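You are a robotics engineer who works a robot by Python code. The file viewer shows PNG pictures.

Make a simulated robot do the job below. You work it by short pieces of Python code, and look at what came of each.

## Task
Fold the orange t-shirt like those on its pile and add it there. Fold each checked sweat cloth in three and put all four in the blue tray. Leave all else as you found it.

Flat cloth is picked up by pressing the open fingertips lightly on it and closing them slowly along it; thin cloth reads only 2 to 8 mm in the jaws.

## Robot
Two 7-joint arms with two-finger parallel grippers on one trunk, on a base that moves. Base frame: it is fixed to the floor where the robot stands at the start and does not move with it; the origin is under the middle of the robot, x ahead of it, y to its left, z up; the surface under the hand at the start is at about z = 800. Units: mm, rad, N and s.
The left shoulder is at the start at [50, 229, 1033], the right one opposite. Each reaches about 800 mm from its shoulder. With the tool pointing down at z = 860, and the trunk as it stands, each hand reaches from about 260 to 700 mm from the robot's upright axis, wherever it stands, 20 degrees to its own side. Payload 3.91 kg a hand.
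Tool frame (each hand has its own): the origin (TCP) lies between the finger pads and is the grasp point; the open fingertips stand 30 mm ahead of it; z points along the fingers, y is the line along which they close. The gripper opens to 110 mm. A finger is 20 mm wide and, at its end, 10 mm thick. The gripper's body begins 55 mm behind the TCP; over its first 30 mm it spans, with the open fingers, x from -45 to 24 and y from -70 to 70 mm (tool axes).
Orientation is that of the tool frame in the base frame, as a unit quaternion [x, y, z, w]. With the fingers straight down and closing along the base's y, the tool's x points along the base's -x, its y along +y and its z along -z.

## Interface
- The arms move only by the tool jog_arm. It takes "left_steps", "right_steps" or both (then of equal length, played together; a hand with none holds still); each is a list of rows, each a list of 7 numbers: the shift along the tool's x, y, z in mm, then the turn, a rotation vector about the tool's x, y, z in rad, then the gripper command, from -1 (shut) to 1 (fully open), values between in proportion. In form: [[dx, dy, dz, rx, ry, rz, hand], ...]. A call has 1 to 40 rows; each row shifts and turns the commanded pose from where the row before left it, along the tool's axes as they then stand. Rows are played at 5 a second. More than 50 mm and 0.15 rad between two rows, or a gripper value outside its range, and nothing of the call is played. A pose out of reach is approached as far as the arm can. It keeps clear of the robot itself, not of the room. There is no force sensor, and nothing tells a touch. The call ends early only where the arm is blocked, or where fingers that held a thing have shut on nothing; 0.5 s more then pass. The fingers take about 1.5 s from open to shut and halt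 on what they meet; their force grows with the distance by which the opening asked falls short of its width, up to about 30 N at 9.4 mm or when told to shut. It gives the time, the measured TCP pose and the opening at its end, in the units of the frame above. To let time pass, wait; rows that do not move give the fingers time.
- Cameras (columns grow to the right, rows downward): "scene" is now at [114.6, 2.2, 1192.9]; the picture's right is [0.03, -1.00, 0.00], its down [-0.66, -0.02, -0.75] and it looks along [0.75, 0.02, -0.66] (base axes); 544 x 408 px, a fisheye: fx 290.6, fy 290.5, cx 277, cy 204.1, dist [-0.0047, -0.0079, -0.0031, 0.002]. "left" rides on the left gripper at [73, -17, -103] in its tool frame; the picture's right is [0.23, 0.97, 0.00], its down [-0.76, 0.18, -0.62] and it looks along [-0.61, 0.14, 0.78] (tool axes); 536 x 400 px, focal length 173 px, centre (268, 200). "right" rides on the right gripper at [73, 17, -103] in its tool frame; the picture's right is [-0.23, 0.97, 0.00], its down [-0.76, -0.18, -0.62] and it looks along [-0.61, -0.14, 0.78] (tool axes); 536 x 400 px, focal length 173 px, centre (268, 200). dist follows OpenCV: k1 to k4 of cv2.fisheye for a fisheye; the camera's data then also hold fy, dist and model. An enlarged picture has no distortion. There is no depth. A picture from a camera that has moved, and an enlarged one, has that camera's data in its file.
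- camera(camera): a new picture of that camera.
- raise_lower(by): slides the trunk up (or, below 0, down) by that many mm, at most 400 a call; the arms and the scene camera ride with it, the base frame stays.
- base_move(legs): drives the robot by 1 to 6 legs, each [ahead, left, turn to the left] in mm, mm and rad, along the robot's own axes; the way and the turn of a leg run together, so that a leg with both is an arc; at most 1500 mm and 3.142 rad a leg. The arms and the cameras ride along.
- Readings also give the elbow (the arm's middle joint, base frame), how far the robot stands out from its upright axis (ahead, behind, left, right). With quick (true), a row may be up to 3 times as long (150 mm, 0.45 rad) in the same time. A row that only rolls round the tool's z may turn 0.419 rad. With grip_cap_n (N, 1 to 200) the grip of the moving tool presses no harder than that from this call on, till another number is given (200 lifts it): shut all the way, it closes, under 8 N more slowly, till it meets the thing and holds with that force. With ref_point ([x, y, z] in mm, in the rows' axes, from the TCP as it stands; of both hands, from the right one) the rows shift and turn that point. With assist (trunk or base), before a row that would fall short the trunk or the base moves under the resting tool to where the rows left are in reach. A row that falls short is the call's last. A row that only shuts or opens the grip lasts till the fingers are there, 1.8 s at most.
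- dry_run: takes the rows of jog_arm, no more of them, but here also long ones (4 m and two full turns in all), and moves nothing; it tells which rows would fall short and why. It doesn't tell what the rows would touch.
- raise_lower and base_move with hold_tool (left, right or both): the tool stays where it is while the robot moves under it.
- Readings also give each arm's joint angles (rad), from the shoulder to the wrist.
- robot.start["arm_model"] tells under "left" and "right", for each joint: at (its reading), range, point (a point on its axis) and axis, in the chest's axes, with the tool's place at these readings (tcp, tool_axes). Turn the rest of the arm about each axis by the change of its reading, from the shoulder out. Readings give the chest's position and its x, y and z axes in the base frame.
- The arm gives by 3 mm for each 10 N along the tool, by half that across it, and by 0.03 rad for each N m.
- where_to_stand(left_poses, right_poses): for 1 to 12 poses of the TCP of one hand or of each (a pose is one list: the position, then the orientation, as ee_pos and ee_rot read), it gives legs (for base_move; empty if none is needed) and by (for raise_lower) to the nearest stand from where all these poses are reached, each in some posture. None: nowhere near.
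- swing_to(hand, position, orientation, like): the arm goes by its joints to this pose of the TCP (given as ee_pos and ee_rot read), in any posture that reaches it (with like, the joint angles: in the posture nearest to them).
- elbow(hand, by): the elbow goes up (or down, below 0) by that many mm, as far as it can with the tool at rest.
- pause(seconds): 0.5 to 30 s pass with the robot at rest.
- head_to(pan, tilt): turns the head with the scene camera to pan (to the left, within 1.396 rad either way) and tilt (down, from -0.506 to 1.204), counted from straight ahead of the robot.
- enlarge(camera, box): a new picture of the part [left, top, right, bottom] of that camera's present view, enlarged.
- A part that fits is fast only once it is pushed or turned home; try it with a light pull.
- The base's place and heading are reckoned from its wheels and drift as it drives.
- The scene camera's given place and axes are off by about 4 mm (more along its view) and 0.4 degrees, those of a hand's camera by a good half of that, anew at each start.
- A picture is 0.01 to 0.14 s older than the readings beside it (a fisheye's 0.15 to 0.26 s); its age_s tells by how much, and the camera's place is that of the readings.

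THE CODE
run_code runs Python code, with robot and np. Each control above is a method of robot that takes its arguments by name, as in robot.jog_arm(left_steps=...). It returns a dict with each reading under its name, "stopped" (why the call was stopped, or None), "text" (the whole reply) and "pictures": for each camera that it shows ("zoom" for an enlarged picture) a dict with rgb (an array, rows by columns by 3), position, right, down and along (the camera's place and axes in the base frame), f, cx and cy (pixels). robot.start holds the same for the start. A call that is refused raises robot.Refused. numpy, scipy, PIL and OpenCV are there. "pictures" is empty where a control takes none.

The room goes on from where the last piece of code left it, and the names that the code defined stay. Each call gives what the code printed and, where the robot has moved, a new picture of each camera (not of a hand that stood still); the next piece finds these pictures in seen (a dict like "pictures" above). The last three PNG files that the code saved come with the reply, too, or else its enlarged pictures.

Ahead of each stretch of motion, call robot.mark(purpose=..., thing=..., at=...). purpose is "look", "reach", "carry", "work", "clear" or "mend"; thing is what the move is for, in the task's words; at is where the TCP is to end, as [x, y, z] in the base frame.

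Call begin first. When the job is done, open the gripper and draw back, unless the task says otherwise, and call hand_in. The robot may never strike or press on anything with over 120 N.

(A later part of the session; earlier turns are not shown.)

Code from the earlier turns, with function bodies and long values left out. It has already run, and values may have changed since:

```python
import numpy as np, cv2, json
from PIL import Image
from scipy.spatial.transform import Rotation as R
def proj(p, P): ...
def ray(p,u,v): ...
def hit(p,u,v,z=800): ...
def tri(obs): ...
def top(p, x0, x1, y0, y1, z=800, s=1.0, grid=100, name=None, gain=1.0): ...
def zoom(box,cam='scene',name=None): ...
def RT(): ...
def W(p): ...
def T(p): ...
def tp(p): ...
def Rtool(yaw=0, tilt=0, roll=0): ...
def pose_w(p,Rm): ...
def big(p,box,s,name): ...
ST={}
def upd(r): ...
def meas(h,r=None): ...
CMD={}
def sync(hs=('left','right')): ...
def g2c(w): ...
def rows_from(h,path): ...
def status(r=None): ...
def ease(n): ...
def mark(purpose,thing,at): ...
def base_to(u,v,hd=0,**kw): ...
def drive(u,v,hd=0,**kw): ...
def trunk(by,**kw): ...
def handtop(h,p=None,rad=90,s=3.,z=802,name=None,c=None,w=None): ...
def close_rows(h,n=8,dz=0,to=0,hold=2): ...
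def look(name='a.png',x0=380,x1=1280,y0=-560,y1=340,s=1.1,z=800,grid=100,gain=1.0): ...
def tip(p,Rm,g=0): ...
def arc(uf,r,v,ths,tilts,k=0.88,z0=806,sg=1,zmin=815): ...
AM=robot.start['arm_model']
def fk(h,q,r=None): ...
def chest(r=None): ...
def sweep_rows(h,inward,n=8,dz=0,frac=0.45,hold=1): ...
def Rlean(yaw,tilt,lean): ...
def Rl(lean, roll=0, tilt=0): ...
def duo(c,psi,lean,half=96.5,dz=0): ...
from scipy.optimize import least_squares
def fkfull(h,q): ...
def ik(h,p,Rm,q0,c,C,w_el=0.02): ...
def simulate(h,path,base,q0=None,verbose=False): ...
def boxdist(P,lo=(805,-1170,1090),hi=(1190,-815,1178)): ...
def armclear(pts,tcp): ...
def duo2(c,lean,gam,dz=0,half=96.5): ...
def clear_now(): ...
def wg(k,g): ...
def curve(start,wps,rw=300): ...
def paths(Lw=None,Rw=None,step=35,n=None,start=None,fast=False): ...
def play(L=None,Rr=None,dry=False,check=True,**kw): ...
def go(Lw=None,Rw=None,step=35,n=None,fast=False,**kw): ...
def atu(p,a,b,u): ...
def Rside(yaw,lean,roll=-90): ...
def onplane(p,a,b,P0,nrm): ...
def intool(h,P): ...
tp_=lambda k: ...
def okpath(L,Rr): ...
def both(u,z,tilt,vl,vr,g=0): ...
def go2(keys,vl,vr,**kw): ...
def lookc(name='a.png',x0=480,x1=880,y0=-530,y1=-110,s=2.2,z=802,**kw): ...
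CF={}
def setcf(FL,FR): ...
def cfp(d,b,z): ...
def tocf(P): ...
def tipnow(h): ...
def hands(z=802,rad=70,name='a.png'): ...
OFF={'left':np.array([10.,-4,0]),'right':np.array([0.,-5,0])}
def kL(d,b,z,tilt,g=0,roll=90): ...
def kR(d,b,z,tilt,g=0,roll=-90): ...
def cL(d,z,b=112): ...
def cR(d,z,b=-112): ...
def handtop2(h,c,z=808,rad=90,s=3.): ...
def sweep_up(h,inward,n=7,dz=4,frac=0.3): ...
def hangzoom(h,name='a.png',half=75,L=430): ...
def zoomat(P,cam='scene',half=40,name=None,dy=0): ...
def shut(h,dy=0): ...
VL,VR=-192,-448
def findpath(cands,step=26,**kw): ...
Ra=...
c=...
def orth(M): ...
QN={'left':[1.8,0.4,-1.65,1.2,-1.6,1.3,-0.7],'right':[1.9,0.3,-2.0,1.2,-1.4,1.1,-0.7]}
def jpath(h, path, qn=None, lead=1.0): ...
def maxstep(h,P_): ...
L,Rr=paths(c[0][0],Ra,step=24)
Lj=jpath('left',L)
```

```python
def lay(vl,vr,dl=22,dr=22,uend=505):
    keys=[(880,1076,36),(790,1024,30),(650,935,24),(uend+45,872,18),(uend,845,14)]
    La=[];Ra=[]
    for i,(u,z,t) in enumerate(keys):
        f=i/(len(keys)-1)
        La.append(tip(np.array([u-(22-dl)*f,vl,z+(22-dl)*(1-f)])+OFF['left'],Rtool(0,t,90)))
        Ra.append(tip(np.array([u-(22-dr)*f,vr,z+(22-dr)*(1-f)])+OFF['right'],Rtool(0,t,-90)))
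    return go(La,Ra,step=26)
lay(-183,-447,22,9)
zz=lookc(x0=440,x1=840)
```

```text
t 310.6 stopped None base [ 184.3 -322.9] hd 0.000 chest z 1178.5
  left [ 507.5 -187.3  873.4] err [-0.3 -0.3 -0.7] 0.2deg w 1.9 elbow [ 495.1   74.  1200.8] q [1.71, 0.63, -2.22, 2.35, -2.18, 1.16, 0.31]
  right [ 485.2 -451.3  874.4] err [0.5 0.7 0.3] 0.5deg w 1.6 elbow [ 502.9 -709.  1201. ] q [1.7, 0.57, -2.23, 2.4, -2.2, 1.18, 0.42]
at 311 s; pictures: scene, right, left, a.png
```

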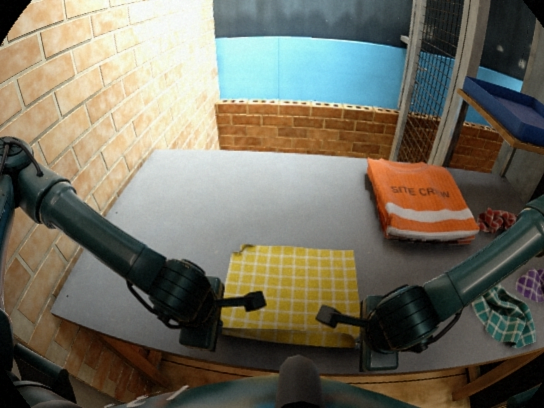

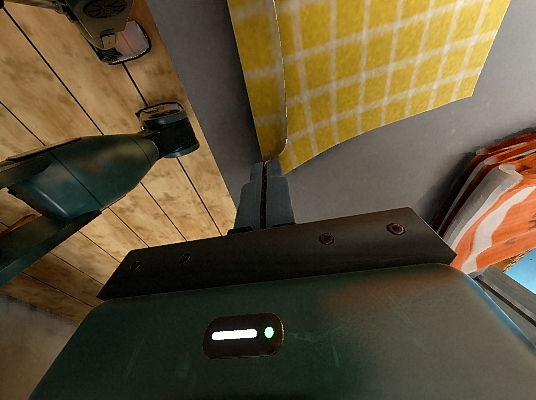

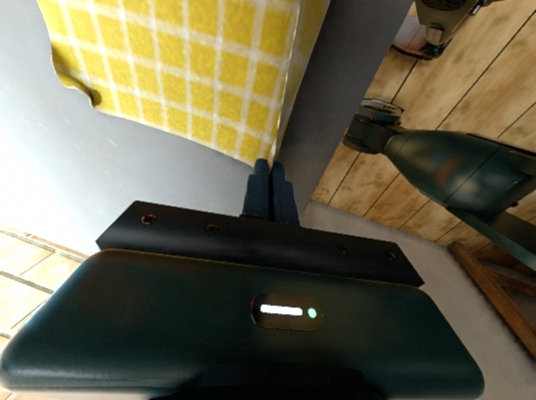

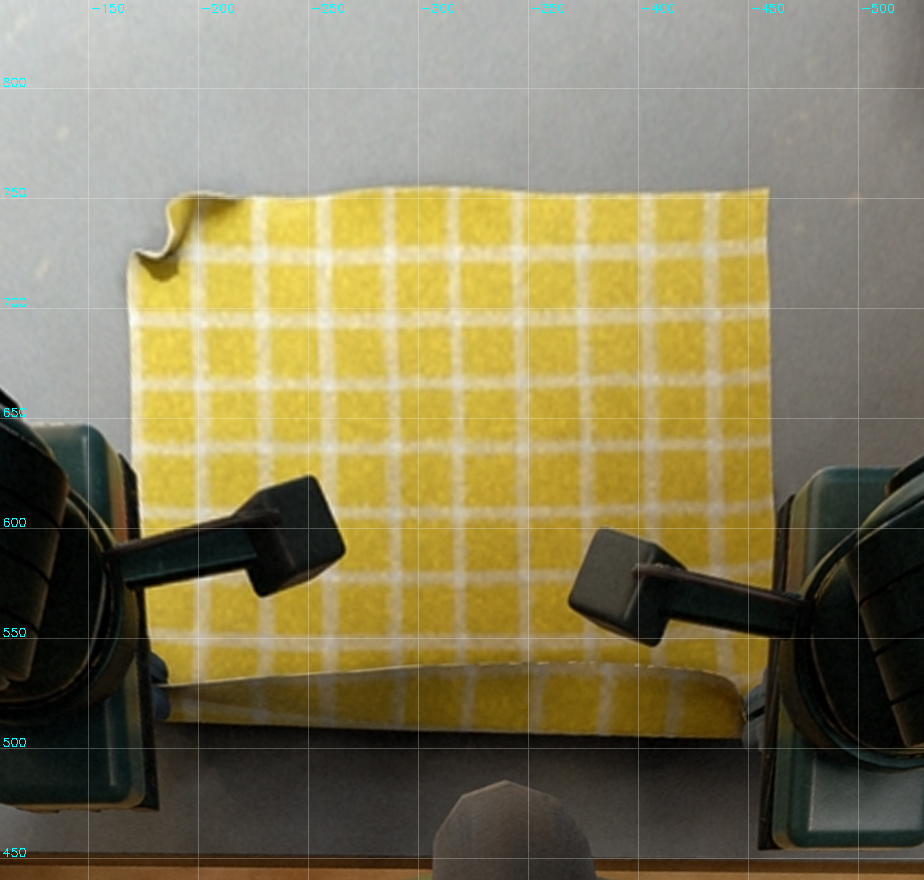

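```python
setcf((751,-167),(754,-459))
def hcf(h): return tocf(tipnow(h)-OFF[h])
def fold1(dL,dR,d1=198):
    bL,bR=hcf('left')[1],hcf('right')[1]; rl,rr=dL-d1,dR-d1
    def ar(k,b,r): return [k(d1+0.5*r,b,803+0.85*r,6),k(d1,b,803+0.93*r,-8),k(d1-0.6*r,b,803+0.7*r,-22),k(d1-r+5,b,817,-32)]
    go(ar(kL,bL,rl),ar(kR,bR,rr),step=18,quiet=True)
    return bL,bR,d1-rl+5,d1-rr+5
print(hcf('left'),hcf('right'))
bL,bR,eL,eR=fold1(268,281)
zz=lookc(x0=480,x1=800,name='b.png',s=1.8)
mark('clear','yellow checked sweat cloth',cfp(150,0,890))
go([kL(eL-2,bL,819,-32,14),kL(eL-28,bL,828,-28,20),kL(eL-35,bL,860,-12,30)],[kR(eR-2,bR,819,-32,14),kR(eR-22,bR,828,-28,20),kR(eR-28,bR,860,-12,30)],step=14)
zz=lookc(x0=480,x1=800,s=1.8)
```

```text
{'O': array([ 752.5, -313. ]), 'b': array([-0.,  1.]), 'a': array([1., 0.]), 'yaw': np.float64(0.5886345585415671), 'W': np.float64(292.0154105522515)}
[246.4 132.3] [ 261.6 -130.5]
t 316.2 stopped None base [ 184.3 -322.9] hd 0.000 chest z 1179.4
  left [ 668.8 -186.2  888.5] err [-0.6 -0.6 -0.8] 0.3deg w 31.0 elbow [ 524.3   19.3 1195. ] q [1.66, 0.44, -2.06, 1.41, -1.23, 1.28, -0.7]
  right [ 668.8 -449.2  889.1] err [ 0.7  0.2 -0.2] 0.1deg w 30.4 elbow [ 528.5 -656.9 1194.8] q [1.66, 0.39, -2.05, 1.38, -1.23, 1.28, -0.71]
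at 316 s; pictures: scene, right, left, b.png, a.png
```

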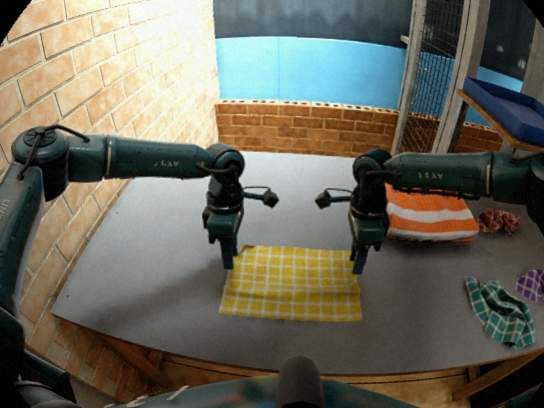

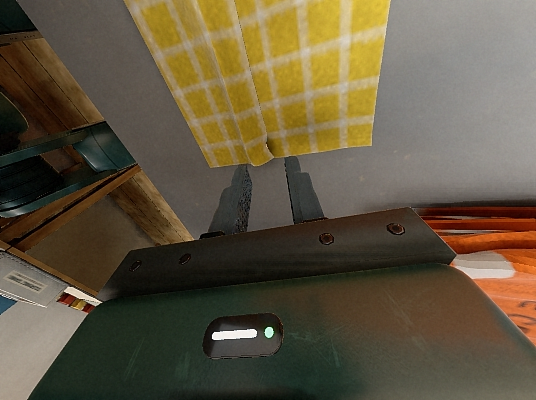

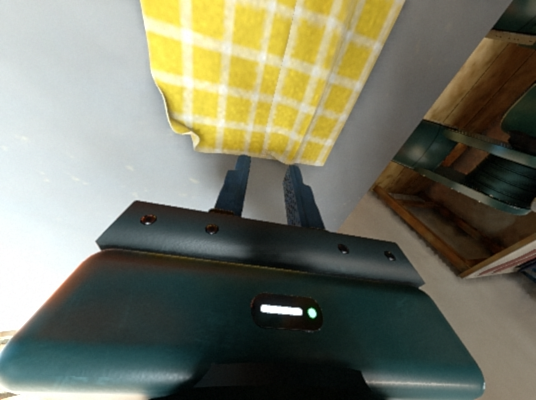

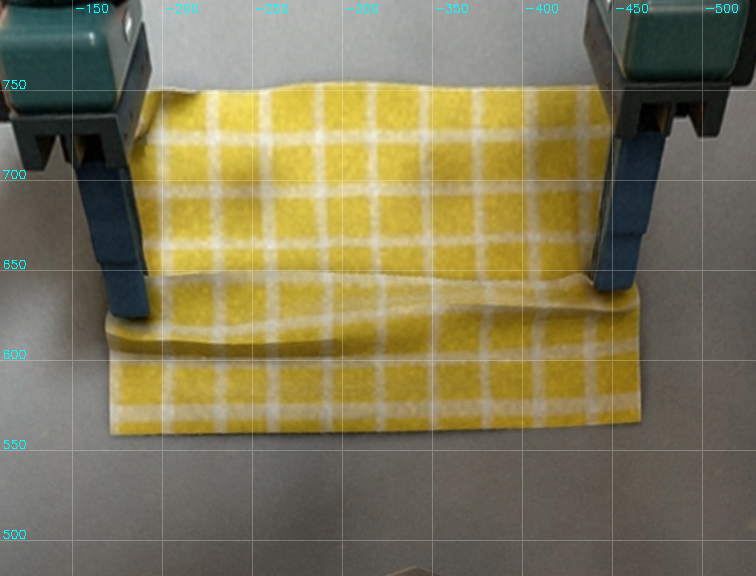

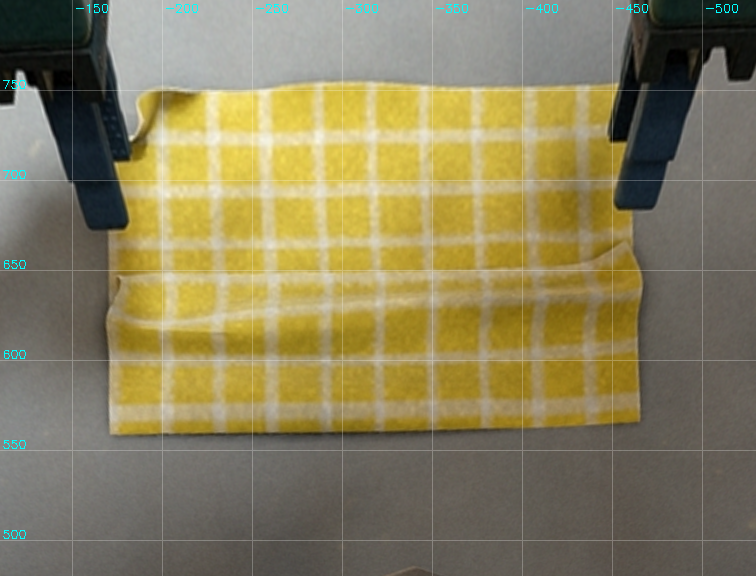

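```python
mark('reach','yellow checked sweat cloth',cfp(88,0,830))
go([kL(90,120,830,-1.3,50),kL(88,120,812,-1.3,50),kL(88,120,799,-1.3,50)],[kR(90,-120,830,-1.3,50),kR(88,-120,812,-1.3,50),kR(88,-120,797.5,-1.3,50)],step=14)
a=zoom([170,90,370,230],'left'); b=zoom([170,90,370,230],'right')
Image.fromarray(np.hstack([a['rgb'],b['rgb']])).save('a.png')
```

```text
t 318.2 stopped None base [ 184.3 -322.9] hd 0.000 chest z 1179.7
  left [ 674.9 -198.4  832.7] err [ 1.  -0.5  3.7] 0.9deg w 48.0 elbow [ 528.    12.2 1175.1] q [1.59, 0.41, -2.13, 1.47, -1.48, 1.03, -0.53]
  right [ 666.6 -438.   831. ] err [0.1 0.8 3.5] 0.4deg w 48.3 elbow [ 529.  -653.9 1173.9] q [1.59, 0.38, -2.13, 1.48, -1.47, 1.03, -0.52]
at 318 s; pictures: scene, right, left, a.png
```

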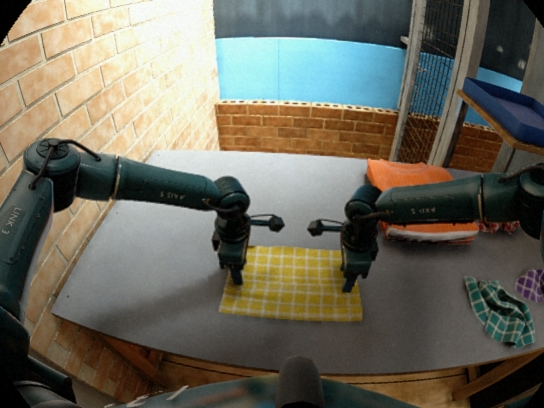

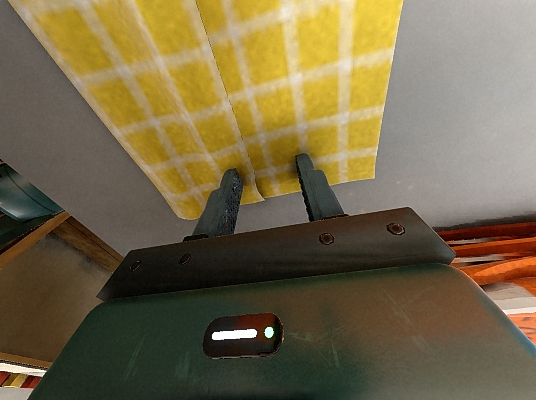

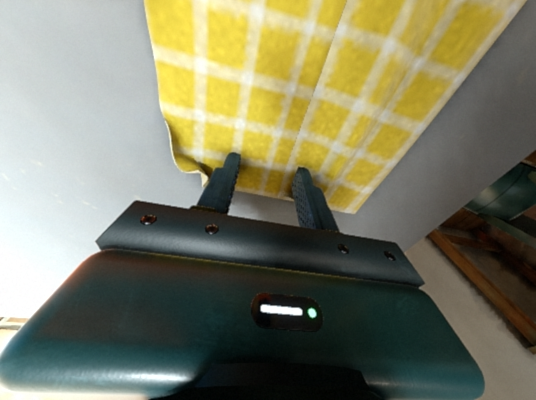

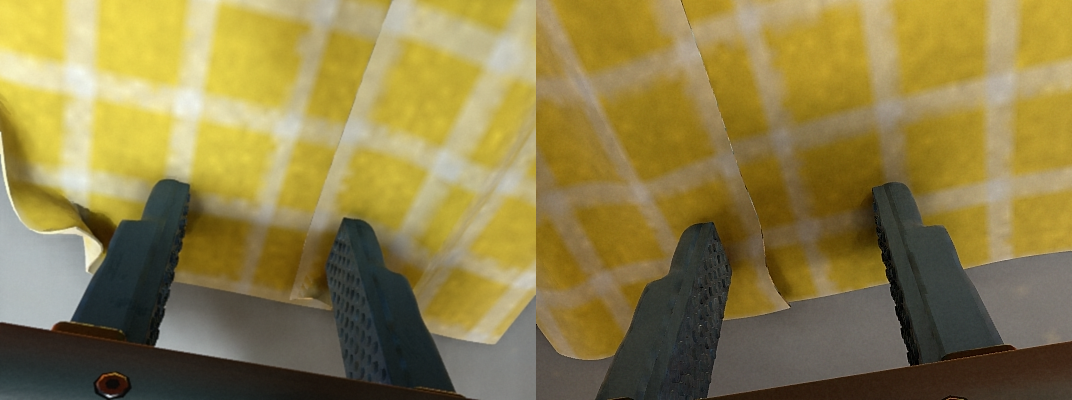

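```python
play(sweep_rows('left',CF['a'],n=11,frac=0.06),sweep_rows('right',CF['a'],n=11,frac=0.06))
mark('work','yellow checked sweat cloth',cfp(100,0,950))
go([kL(88,120,830,0)],[kR(88,-120,830,0)],n=3)
a=zoom([170,60,370,210],'left'); b=zoom([170,60,370,210],'right')
Image.fromarray(np.hstack([a['rgb'],b['rgb']])).save('a.png')
zs=tp(zoom([205,225,375,335],name='c.png'))
```

```text
t 332.2 stopped None base [ 184.3 -322.9] hd 0.000 chest z 1179.5
  left [ 677.5 -198.6  832.7] err [ 0.6 -0.8  3.7] 0.3deg w 5.7 elbow [ 527.8   11.5 1173. ] q [1.58, 0.41, -2.12, 1.45, -1.46, 1.04, -0.56]
  right [ 670.2 -437.3  831. ] err [0.7 1.5 3.5] 0.4deg w 2.2 elbow [ 530.1 -653.2 1171.9] q [1.58, 0.38, -2.12, 1.45, -1.46, 1.04, -0.55]
t 333.3 stopped None base [ 184.3 -322.9] hd 0.000 chest z 1181.3
  left [ 672.9 -198.5  859.8] err [-0.4 -0.6 -0.2] 0.3deg w 1.8 elbow [ 524.5   19.4 1193. ] q [1.65, 0.44, -2.11, 1.53, -1.47, 1.07, -0.51]
  right [ 666.4 -438.3  859.8] err [ 0.7  0.6 -0.2] 0.3deg w 2.2 elbow [ 526.7 -660.6 1195.9] q [1.66, 0.4, -2.12, 1.54, -1.46, 1.06, -0.5]
at 333 s; pictures: scene, right, left, a.png, c.png
```

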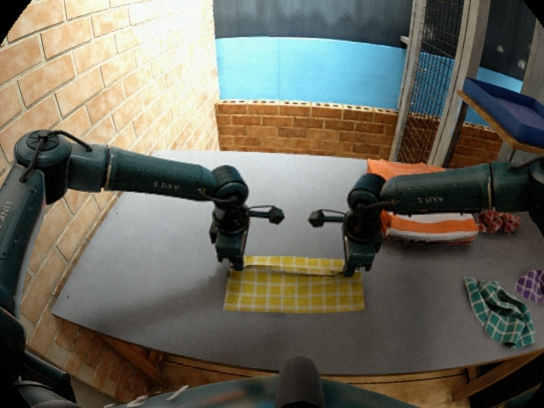

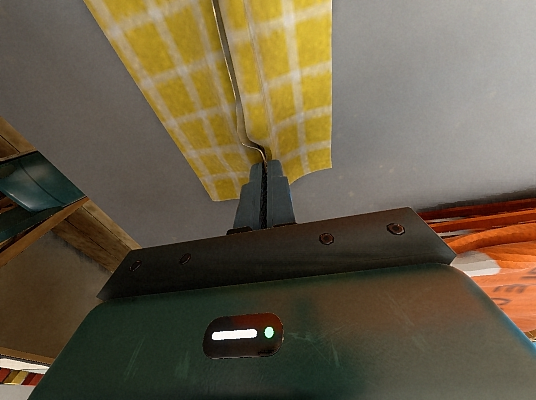

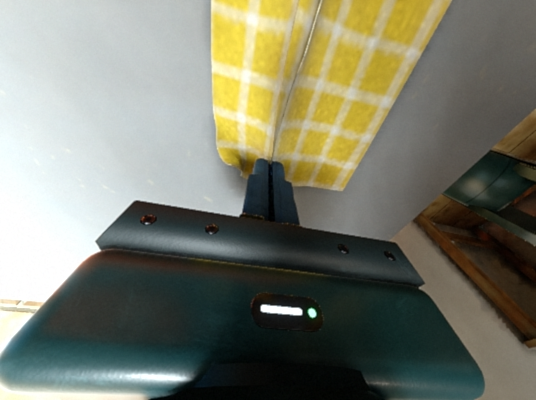

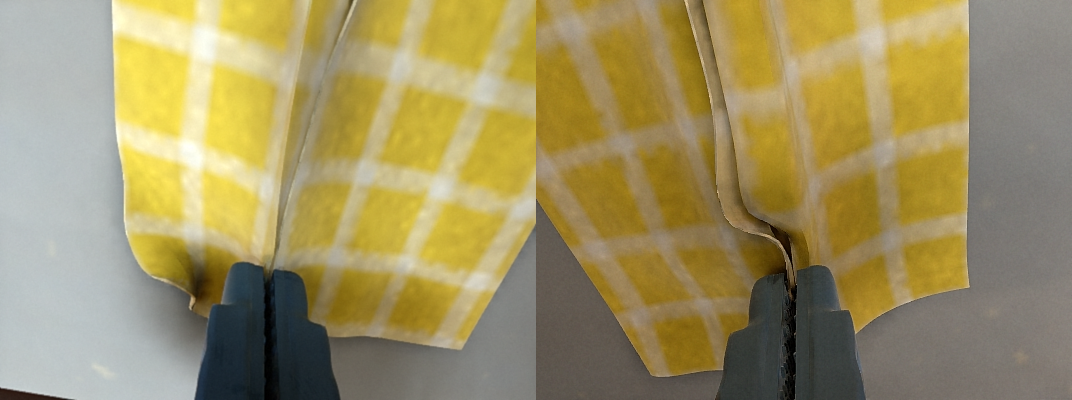

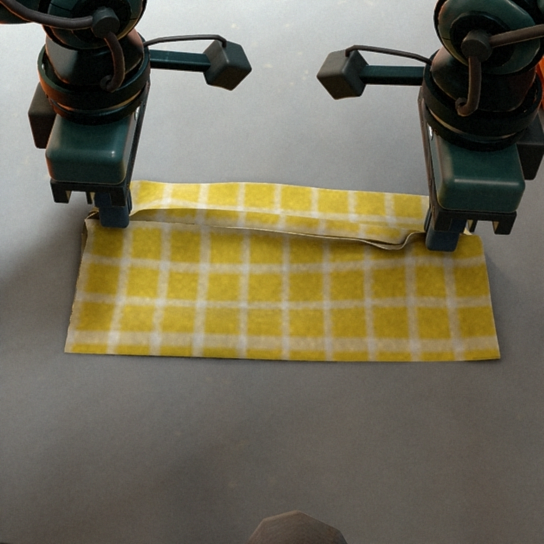

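```python
go([kL(88,122,880,0),kL(88,123,950,0)],[kR(88,-122,880,0),kR(88,-123,950,0)],step=18)
upd(robot.pause(seconds=0.5))
a=zoom([150,20,390,200],'left'); b=zoom([150,20,390,200],'right')
Image.fromarray(np.hstack([a['rgb'],b['rgb']])).save('a.png')
zs=tp(zoom([205,170,385,300],name='c.png'))
```

```text
t 335.0 stopped None base [ 184.3 -322.9] hd 0.000 chest z 1178.6
  left [ 673.1 -195.7  979.4] err [-0.1 -0.8 -0.6] 0.4deg w 1.8 elbow [ 505.7   38.2 1255.1] q [1.88, 0.51, -2.03, 1.62, -1.31, 1.27, -0.54]
  right [ 666.7 -441.1  980.1] err [0.9 0.8 0.1] 0.3deg w 2.2 elbow [ 507.6 -680.4 1258. ] q [1.89, 0.47, -2.03, 1.63, -1.29, 1.26, -0.54]
at 336 s; pictures: scene, right, left, a.png, c.png
```

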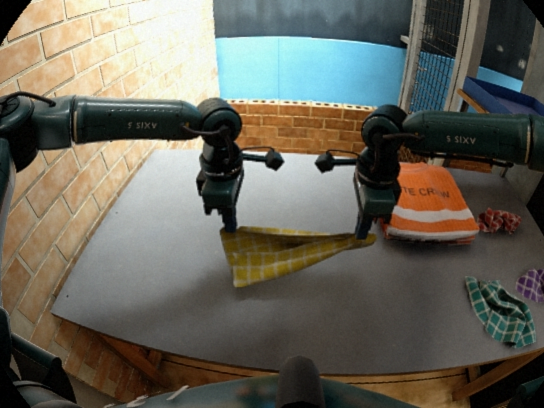

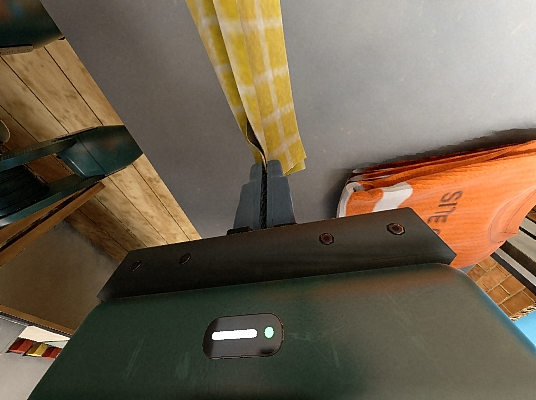

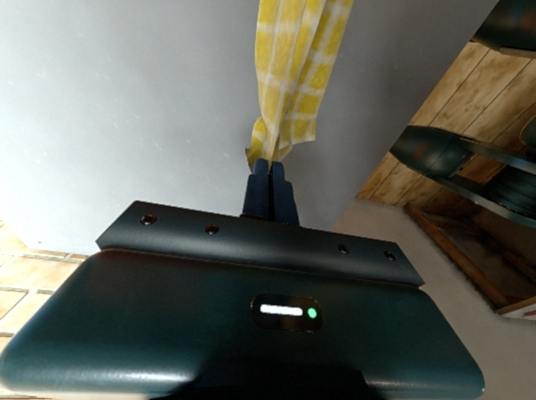

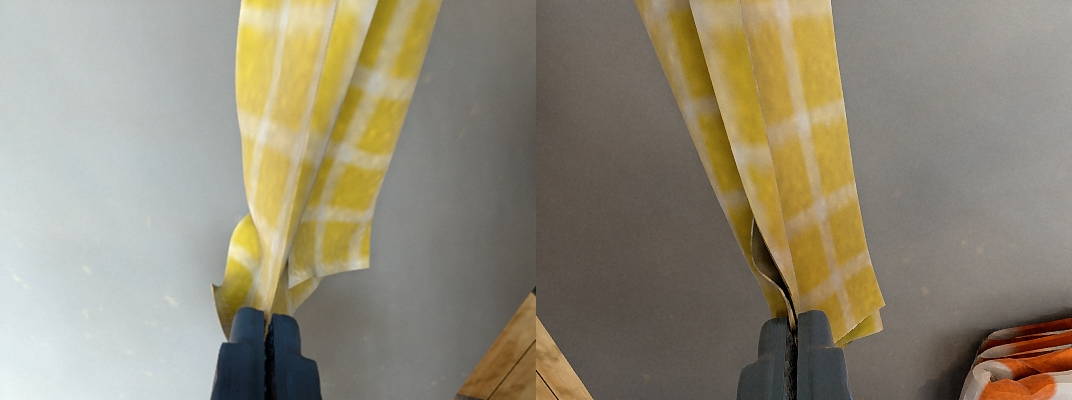

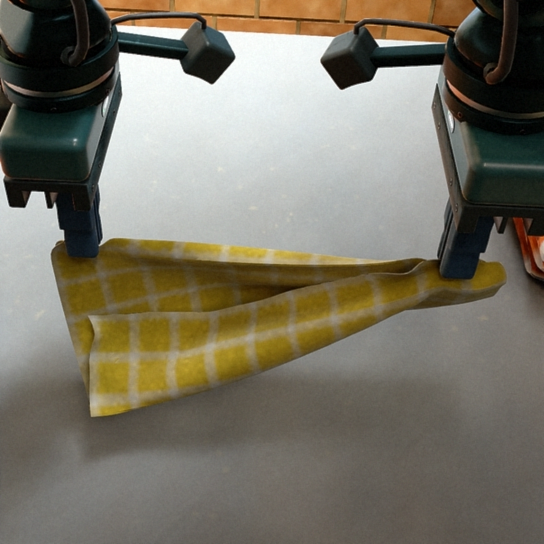

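```python
import inspect
status()
```

```text
t 335.6 stopped None base [ 184.3 -322.9] hd 0.000 chest z 1178.6
  left [ 673.4 -196.   978.9] err [ 0.1 -1.1 -1.1] 0.4deg w 1.8 elbow [ 506.6   37.9 1255.1] q [1.88, 0.51, -2.03, 1.62, -1.31, 1.26, -0.54]
  right [ 667.3 -441.1  980.1] err [1.5 0.8 0.1] 0.3deg w 2.2 elbow [ 507.6 -680.4 1258. ] q [1.88, 0.47, -2.03, 1.63, -1.29, 1.26, -0.54]
at 336 s; pictures: none, as the robot has not moved
```

```python
from PIL import Image
p=robot.camera(camera='scene')['pictures']['scene']
Image.fromarray(p['rgb']).resize((1088,816),Image.LANCZOS).save('sc.png')
zoomat([670,-320,900],'scene',70,'z1.png')
hands()
```

```text
at 336 s; pictures: sc.png, z1.png, a.png
```

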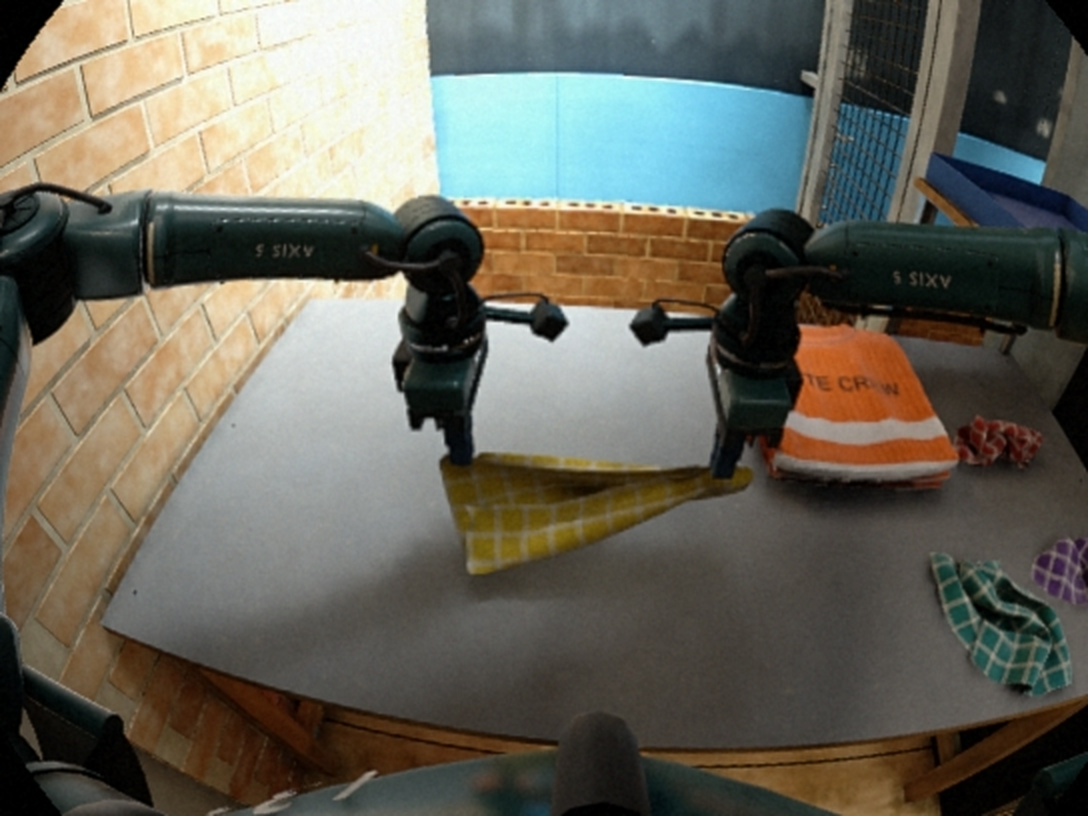

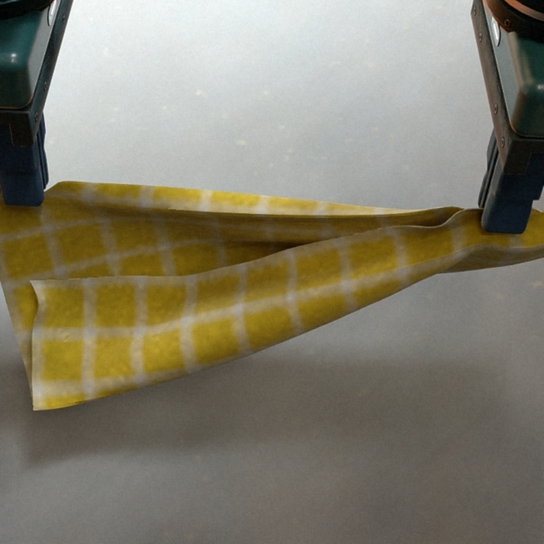

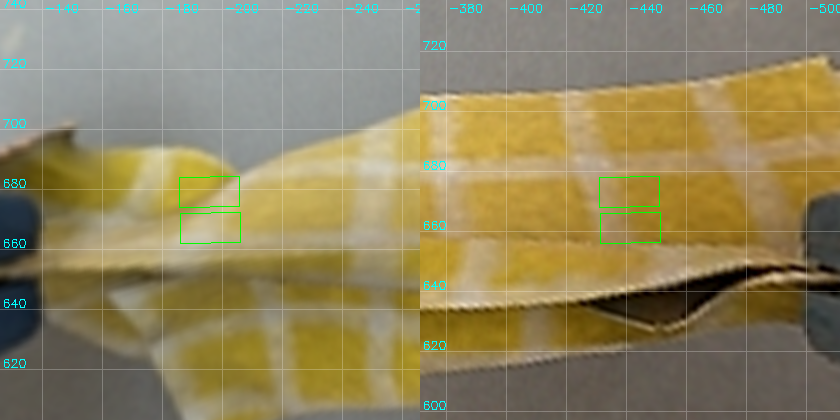

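```python
a=robot.camera(camera='left')['pictures']['left']['rgb']; b=robot.camera(camera='right')['pictures']['right']['rgb']
Image.fromarray(a).resize((1072,800),Image.LANCZOS).save('l.png'); Image.fromarray(b).resize((1072,800),Image.LANCZOS).save('r.png')
z=zoom([205,200,390,310],name='z1.png')
```

```text
at 336 s; pictures: l.png, r.png, z1.png
```

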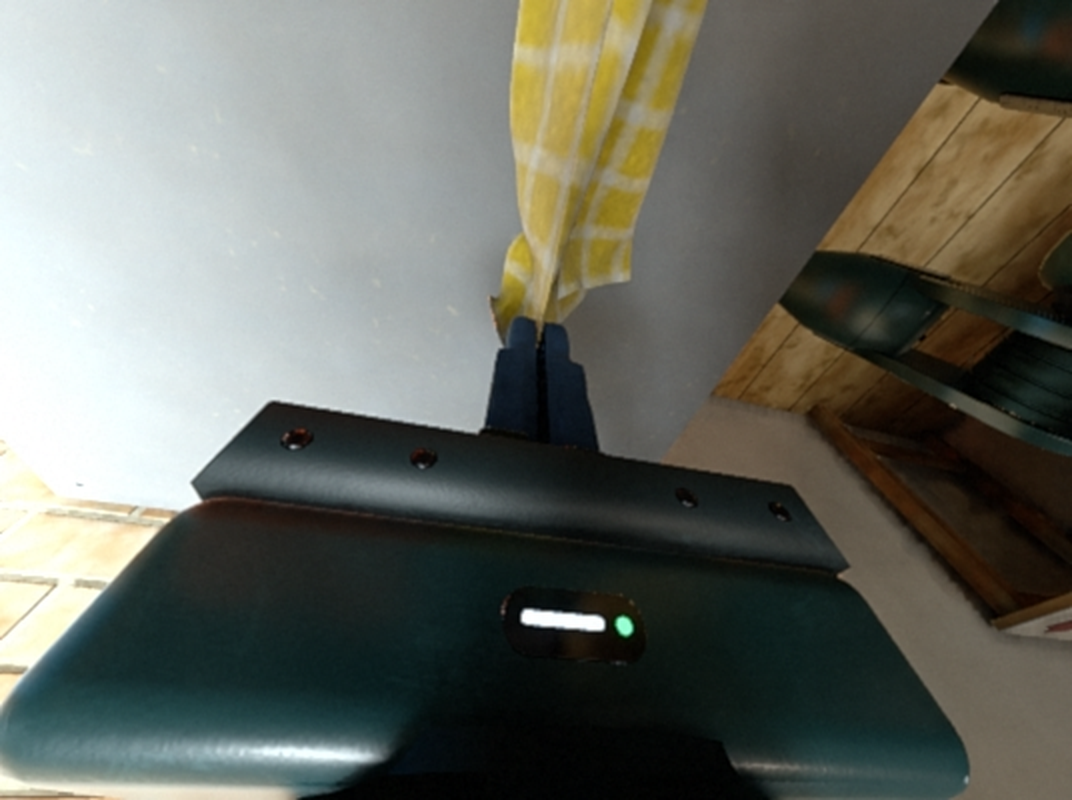

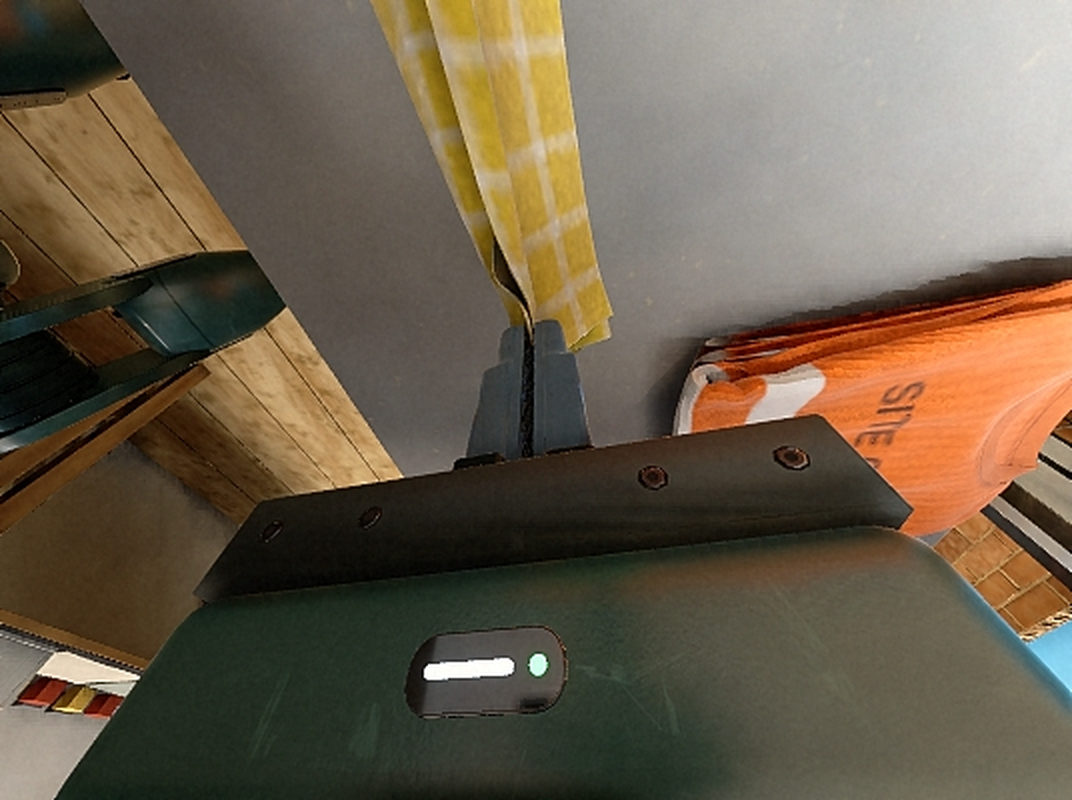

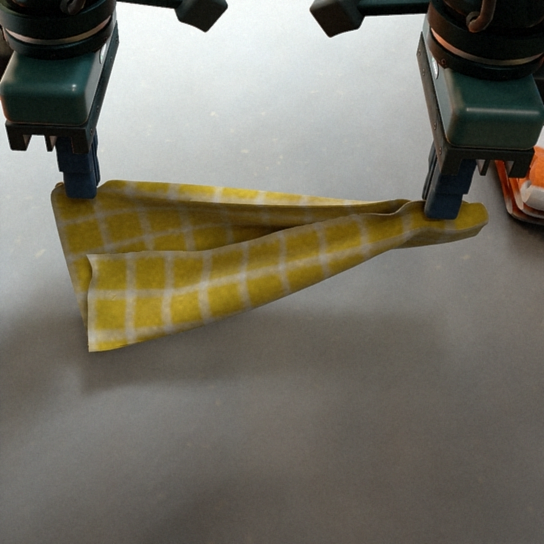

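```python
import linecache
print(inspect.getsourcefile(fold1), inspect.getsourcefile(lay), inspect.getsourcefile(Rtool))
ks=[k for k in linecache.cache if k.startswith('<') ]
print(len(ks), ks[-30:])
```

```text
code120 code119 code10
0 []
at 336 s; pictures: none, as the robot has not moved
```

```python
mark('mend','yellow checked sweat cloth',[650,-225,1262])
tR=tp_(CMD['right']); tL=tp_(CMD['left'])
L1,R1=paths([tip(tL+[0,-4,12],Rtool(0,1,90))],[tip(tR+[0,-3,12],Rtool(0,0,-90),34)],n=4)
La=[tip([668,-212,1050],Rtool(0,10,90)),tip([655,-222,1150],Rtool(0,20,90)),tip([650,-225,1238],Rtool(0,30,90))]
Ra=[tip([640,-478,975],Rside(0,5),34),tip([580,-490,980],Rside(-8,25),34),tip([540,-455,970],Rside(-15,50),34)]
L2,R2=paths(La,Ra,step=30,start={'left':L1[-1],'right':R1[-1]})
play(L1+L2,R1+R2); upd(robot.pause(seconds=1.0))
ha=hangzoom('left')
```

```text
t 339.4 stopped None base [ 184.3 -322.9] hd 0.000 chest z 1178.3
  left [ 634.8 -226.9 1263.7] err [-0.2 -1.9 -0.3] 0.4deg w 1.8 elbow [ 420.3   44.7 1386.1] q [2.44, 0.53, -1.79, 1.78, -1.29, 1.48, -0.37]
  right [ 535.1 -477.1  989.3] err [1.  0.1 0. ] 0.3deg w 34.0 elbow [ 323.4 -852.3 1181.9] q [1.71, 1.34, -1.99, 2.33, -1.28, 0.55, -0.61]
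at 341 s; pictures: scene, right, left, a.png
```

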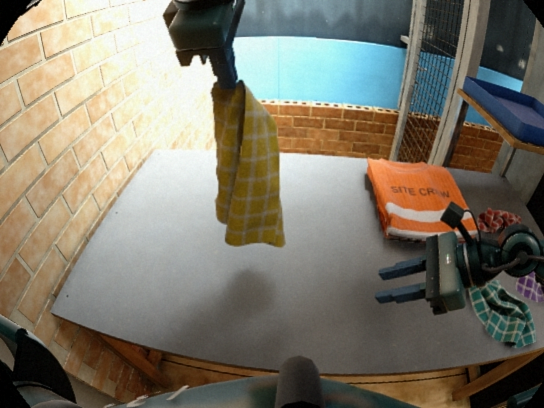

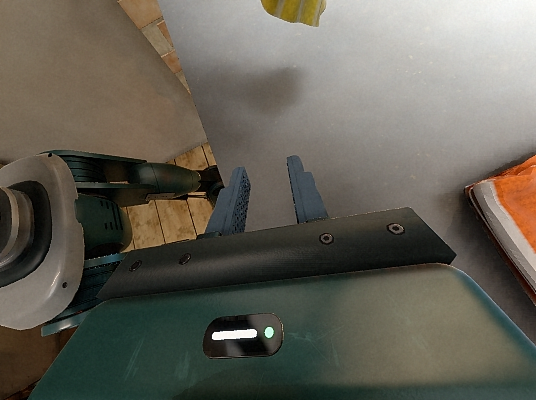

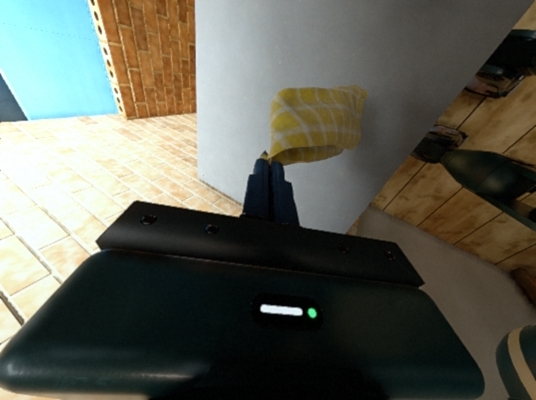

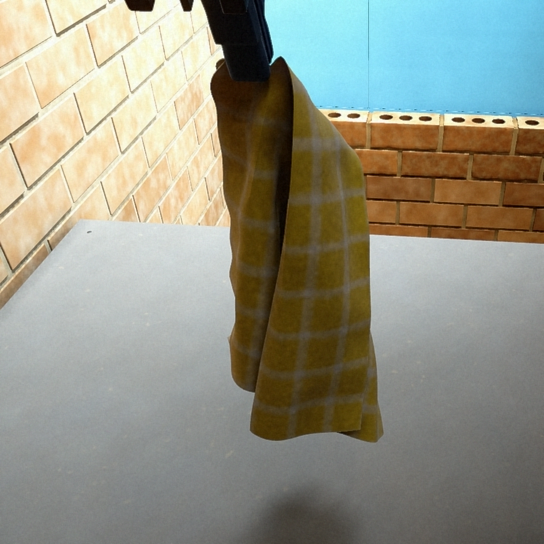

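```python
hb=tp(zoom([205,165,305,265],name='a.png'))
hr=tp(zoom([245,0,345,60],'right',name='b.png'))
hl=tp(zoom([250,70,390,180],'left',name='c.png'))
```

```text
at 342 s; pictures: a.png, b.png, c.png
```

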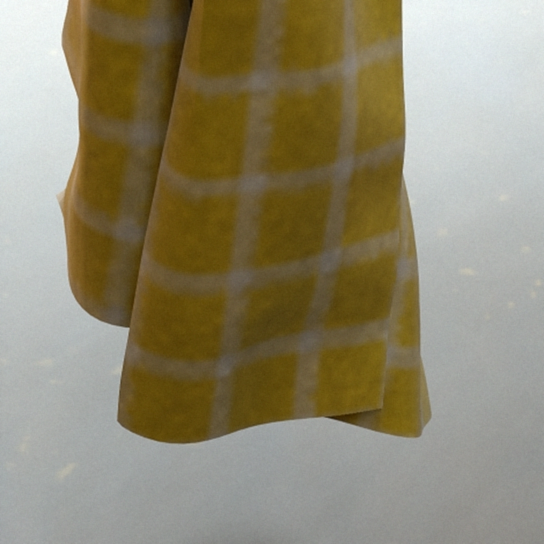

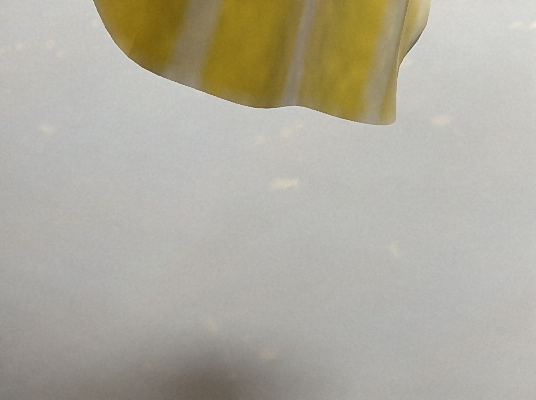

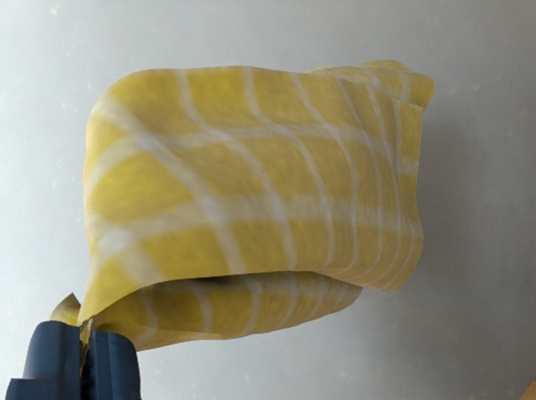

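```python
t_=tipnow('left'); print(t_)
for n_,o in dict(corner=[(hb,383,408),(hl,421,106)],ridge=[(hb,119,422),(hl,385,291)],f1=[(hb,422,436),(hl,435,82)],f1b=[(hb,430,420),(hl,408,68)],f1r=[(hb,422,436),(hr,394,124)],cr=[(hb,383,408),(hr,300,106)],rr=[(hb,119,422),(hr,105,22)]).items():
    X,e=tri(o); print(n_,np.round(X),np.round(e,1),np.linalg.norm(X-t_).round())
```

```text
[ 649.8 -226.6 1237.4]
corner [ 621. -284.  971.] [1.8 1.8] 274.0
ridge [ 593. -205.  987.] [0. 0.] 258.0
f1 [ 621. -295.  958.] [0.7 0.7] 289.0
f1b [ 636. -297.  949.] [1. 1.] 298.0
f1r [ 665. -291.  925.] [12. 12.] 320.0
cr [ 655. -278.  935.] [2.3 2.3] 306.0
rr [ 644. -185.  918.] [5.2 5.2] 322.0
at 342 s; pictures: none, as the robot has not moved
```

```python
mark('reach','yellow checked sweat cloth',[622,-300,975])
L,Rr=paths(None,[tip([590,-410,962],Rside(-5,68),30),tip([622,-372,962],Rside(3,82),30)],step=26); print(okpath(None,Rr))
play(None,Rr)
hb=tp(zoom([205,165,325,285],name='a.png'))
hr=tp(zoom([170,20,370,200],'right',name='b.png'))
```

```text
(True, 'every row is in reach')
t 343.8 stopped None base [ 184.3 -322.9] hd 0.000 chest z 1178.3
  left [ 634.8 -226.9 1263.5] err [-0.2 -1.9 -0.5] 0.4deg w 1.8 elbow [ 420.3   44.7 1386.1] q [2.43, 0.53, -1.79, 1.78, -1.29, 1.48, -0.37]
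  right [ 625.  -400.9  967.4] err [1.4 0.7 1.2] 0.5deg w 31.0 elbow [ 421.3 -782.8 1079. ] q [1.07, 0.89, -1.49, 1.66, -0.27, 0.81, -1.82]
at 344 s; pictures: scene, right, a.png, b.png
```

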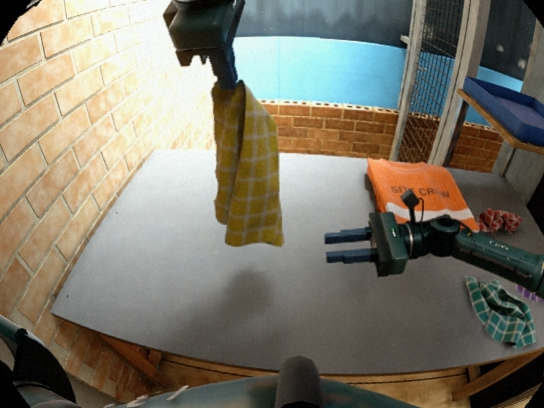

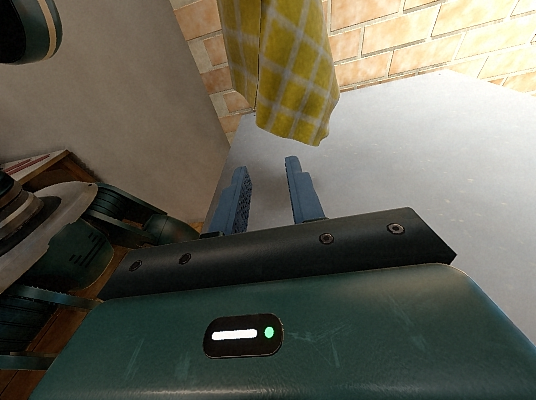

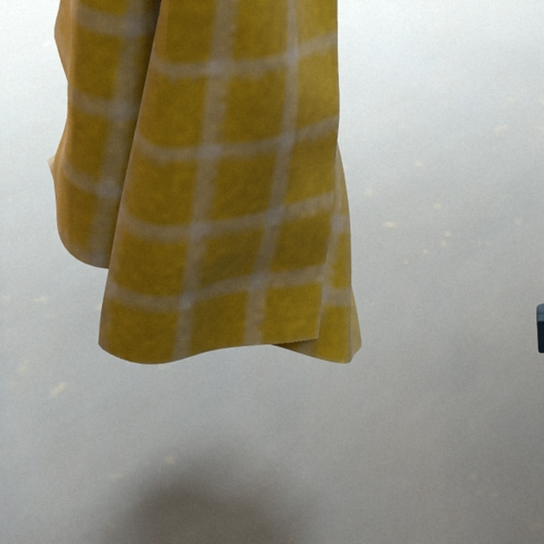

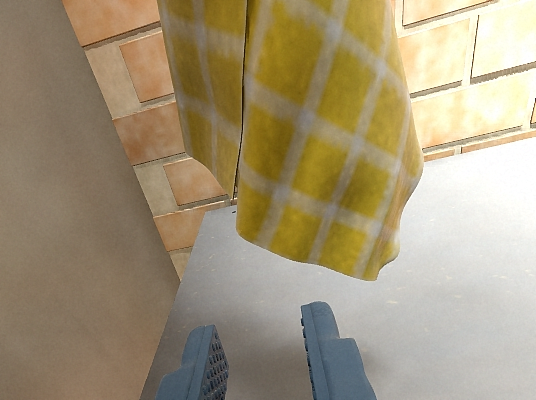

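```python
for n_,o in dict(corner=[(hb,319,339),(hr,232,204)],low=[(hb,349,362),(hr,376,280)],low2=[(hb,361,346),(hr,376,280)],p1=[(hb,349,362),(hr,238,236)],p2=[(hb,361,346),(hr,398,245)],ridge=[(hb,99,345),(hr,185,152)]).items():
    X,e=tri(o); print(n_,np.round(X),np.round(e,1),np.linalg.norm(X-t_).round())
h2=tp(zoom([290,85,350,155],'right',name='b.png'))
h1=tp(zoom([258,215,298,255],name='a.png'))
h3=tp(zoom([235,70,295,135],'right',name='c.png'))
```

```text
corner [ 609. -283.  985.] [1.1 1.1] 262.0
low [ 671. -287.  918.] [13.4 13.4] 326.0
low2 [ 672. -293.  924.] [10.5 10.5] 321.0
p1 [ 609. -294.  973.] [1.2 1.2] 276.0
p2 [ 676. -292.  935.] [20.8 20.8] 311.0
ridge [ 579. -210. 1001.] [3.3 3.3] 247.0
at 344 s; pictures: b.png, a.png, c.png
```

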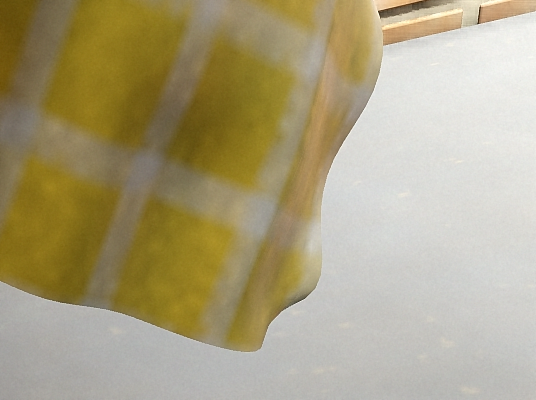

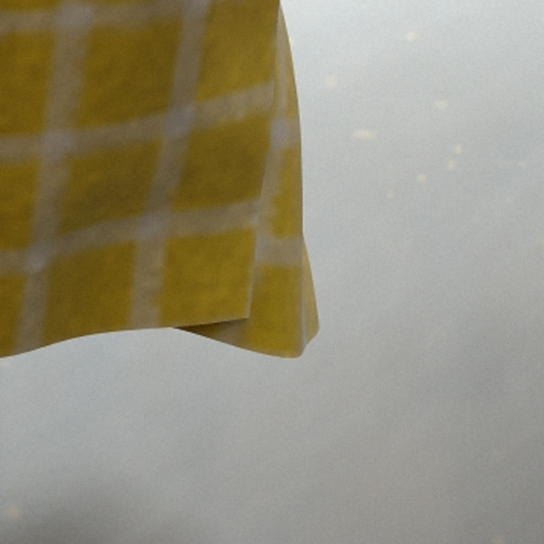

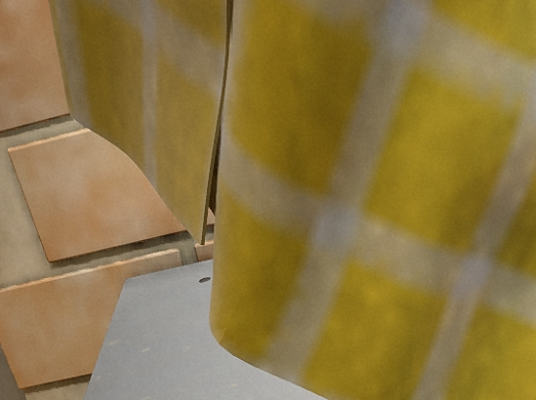

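```python
t0=tp_(CMD['left'])
for sgn,tot in ((1,155),(-1,165)):
    La=[tip(t0+np.array([0,-20,12])*f,Rtool(0,30-8*f,90+sgn*tot*f)) for f in (0.33,0.66,1)]
    L,_=paths(La,None,step=30,fast=True); print(sgn,len(L),okpath(L,None))
    c,C=chest(); o=simulate('left',L,(c[0],c[1],0,c[2])); print(np.round(o[-1][0],2),o[-1][1])
```

```text
1 14 (True, 'every row is in reach')
[ 2.6  0.3 -2.1  1.6 -0.9  1.4  2.1] 0.0004819084134429968
-1 15 (False, 'left hand would fall short: row 14, 15 (row 14: joint 6, 7 at its end (1 is at the shoulder); short by 2.0 mm and 0.105 rad; another posture of the arm reaches the last pose; with assist the robot looks for a place from which the rows are in reach)')
[ 2.   0.4 -1.2  1.7 -1.5  2.  -3. ] 54.73320879106148
at 344 s; pictures: scene
```

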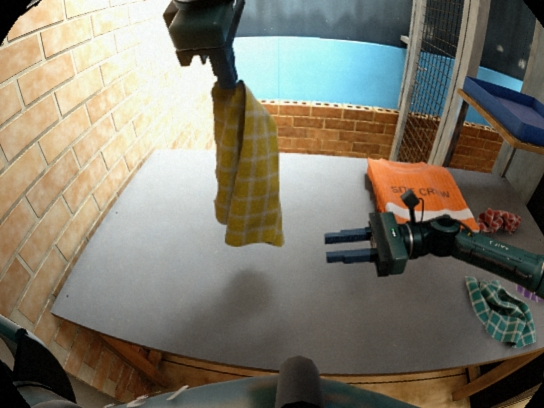

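```python
La=[tip(t0+np.array([0,-20,12])*f,Rtool(0,30-8*f,90+155*f)) for f in (0.33,0.66,1)]
go(La,[tip([605,-378,945],Rside(-10,82),30)],step=30,fast=True); upd(robot.pause(seconds=1.0))
hb=tp(zoom([205,165,325,285],name='a.png'))
hr=tp(zoom([170,20,370,200],'right',name='b.png'))
```

```text
t 346.9 stopped None base [ 184.3 -322.9] hd 0.000 chest z 1178.4
  left [ 639.2 -246.7 1276.9] err [ 0.4 -1.7 -0.9] 0.2deg w 1.8 elbow [ 392.3   -3.9 1431.1] q [2.62, 0.36, -2.06, 1.59, -0.95, 1.38, 2.15]
  right [ 601.6 -407.4  949.4] err [ 1.8 -0.1  0.2] 0.3deg w 31.0 elbow [ 379.1 -806.3 1068.9] q [0.91, 1.01, -1.42, 1.88, -0.22, 0.5, -1.92]
at 349 s; pictures: scene, right, left, a.png, b.png
```

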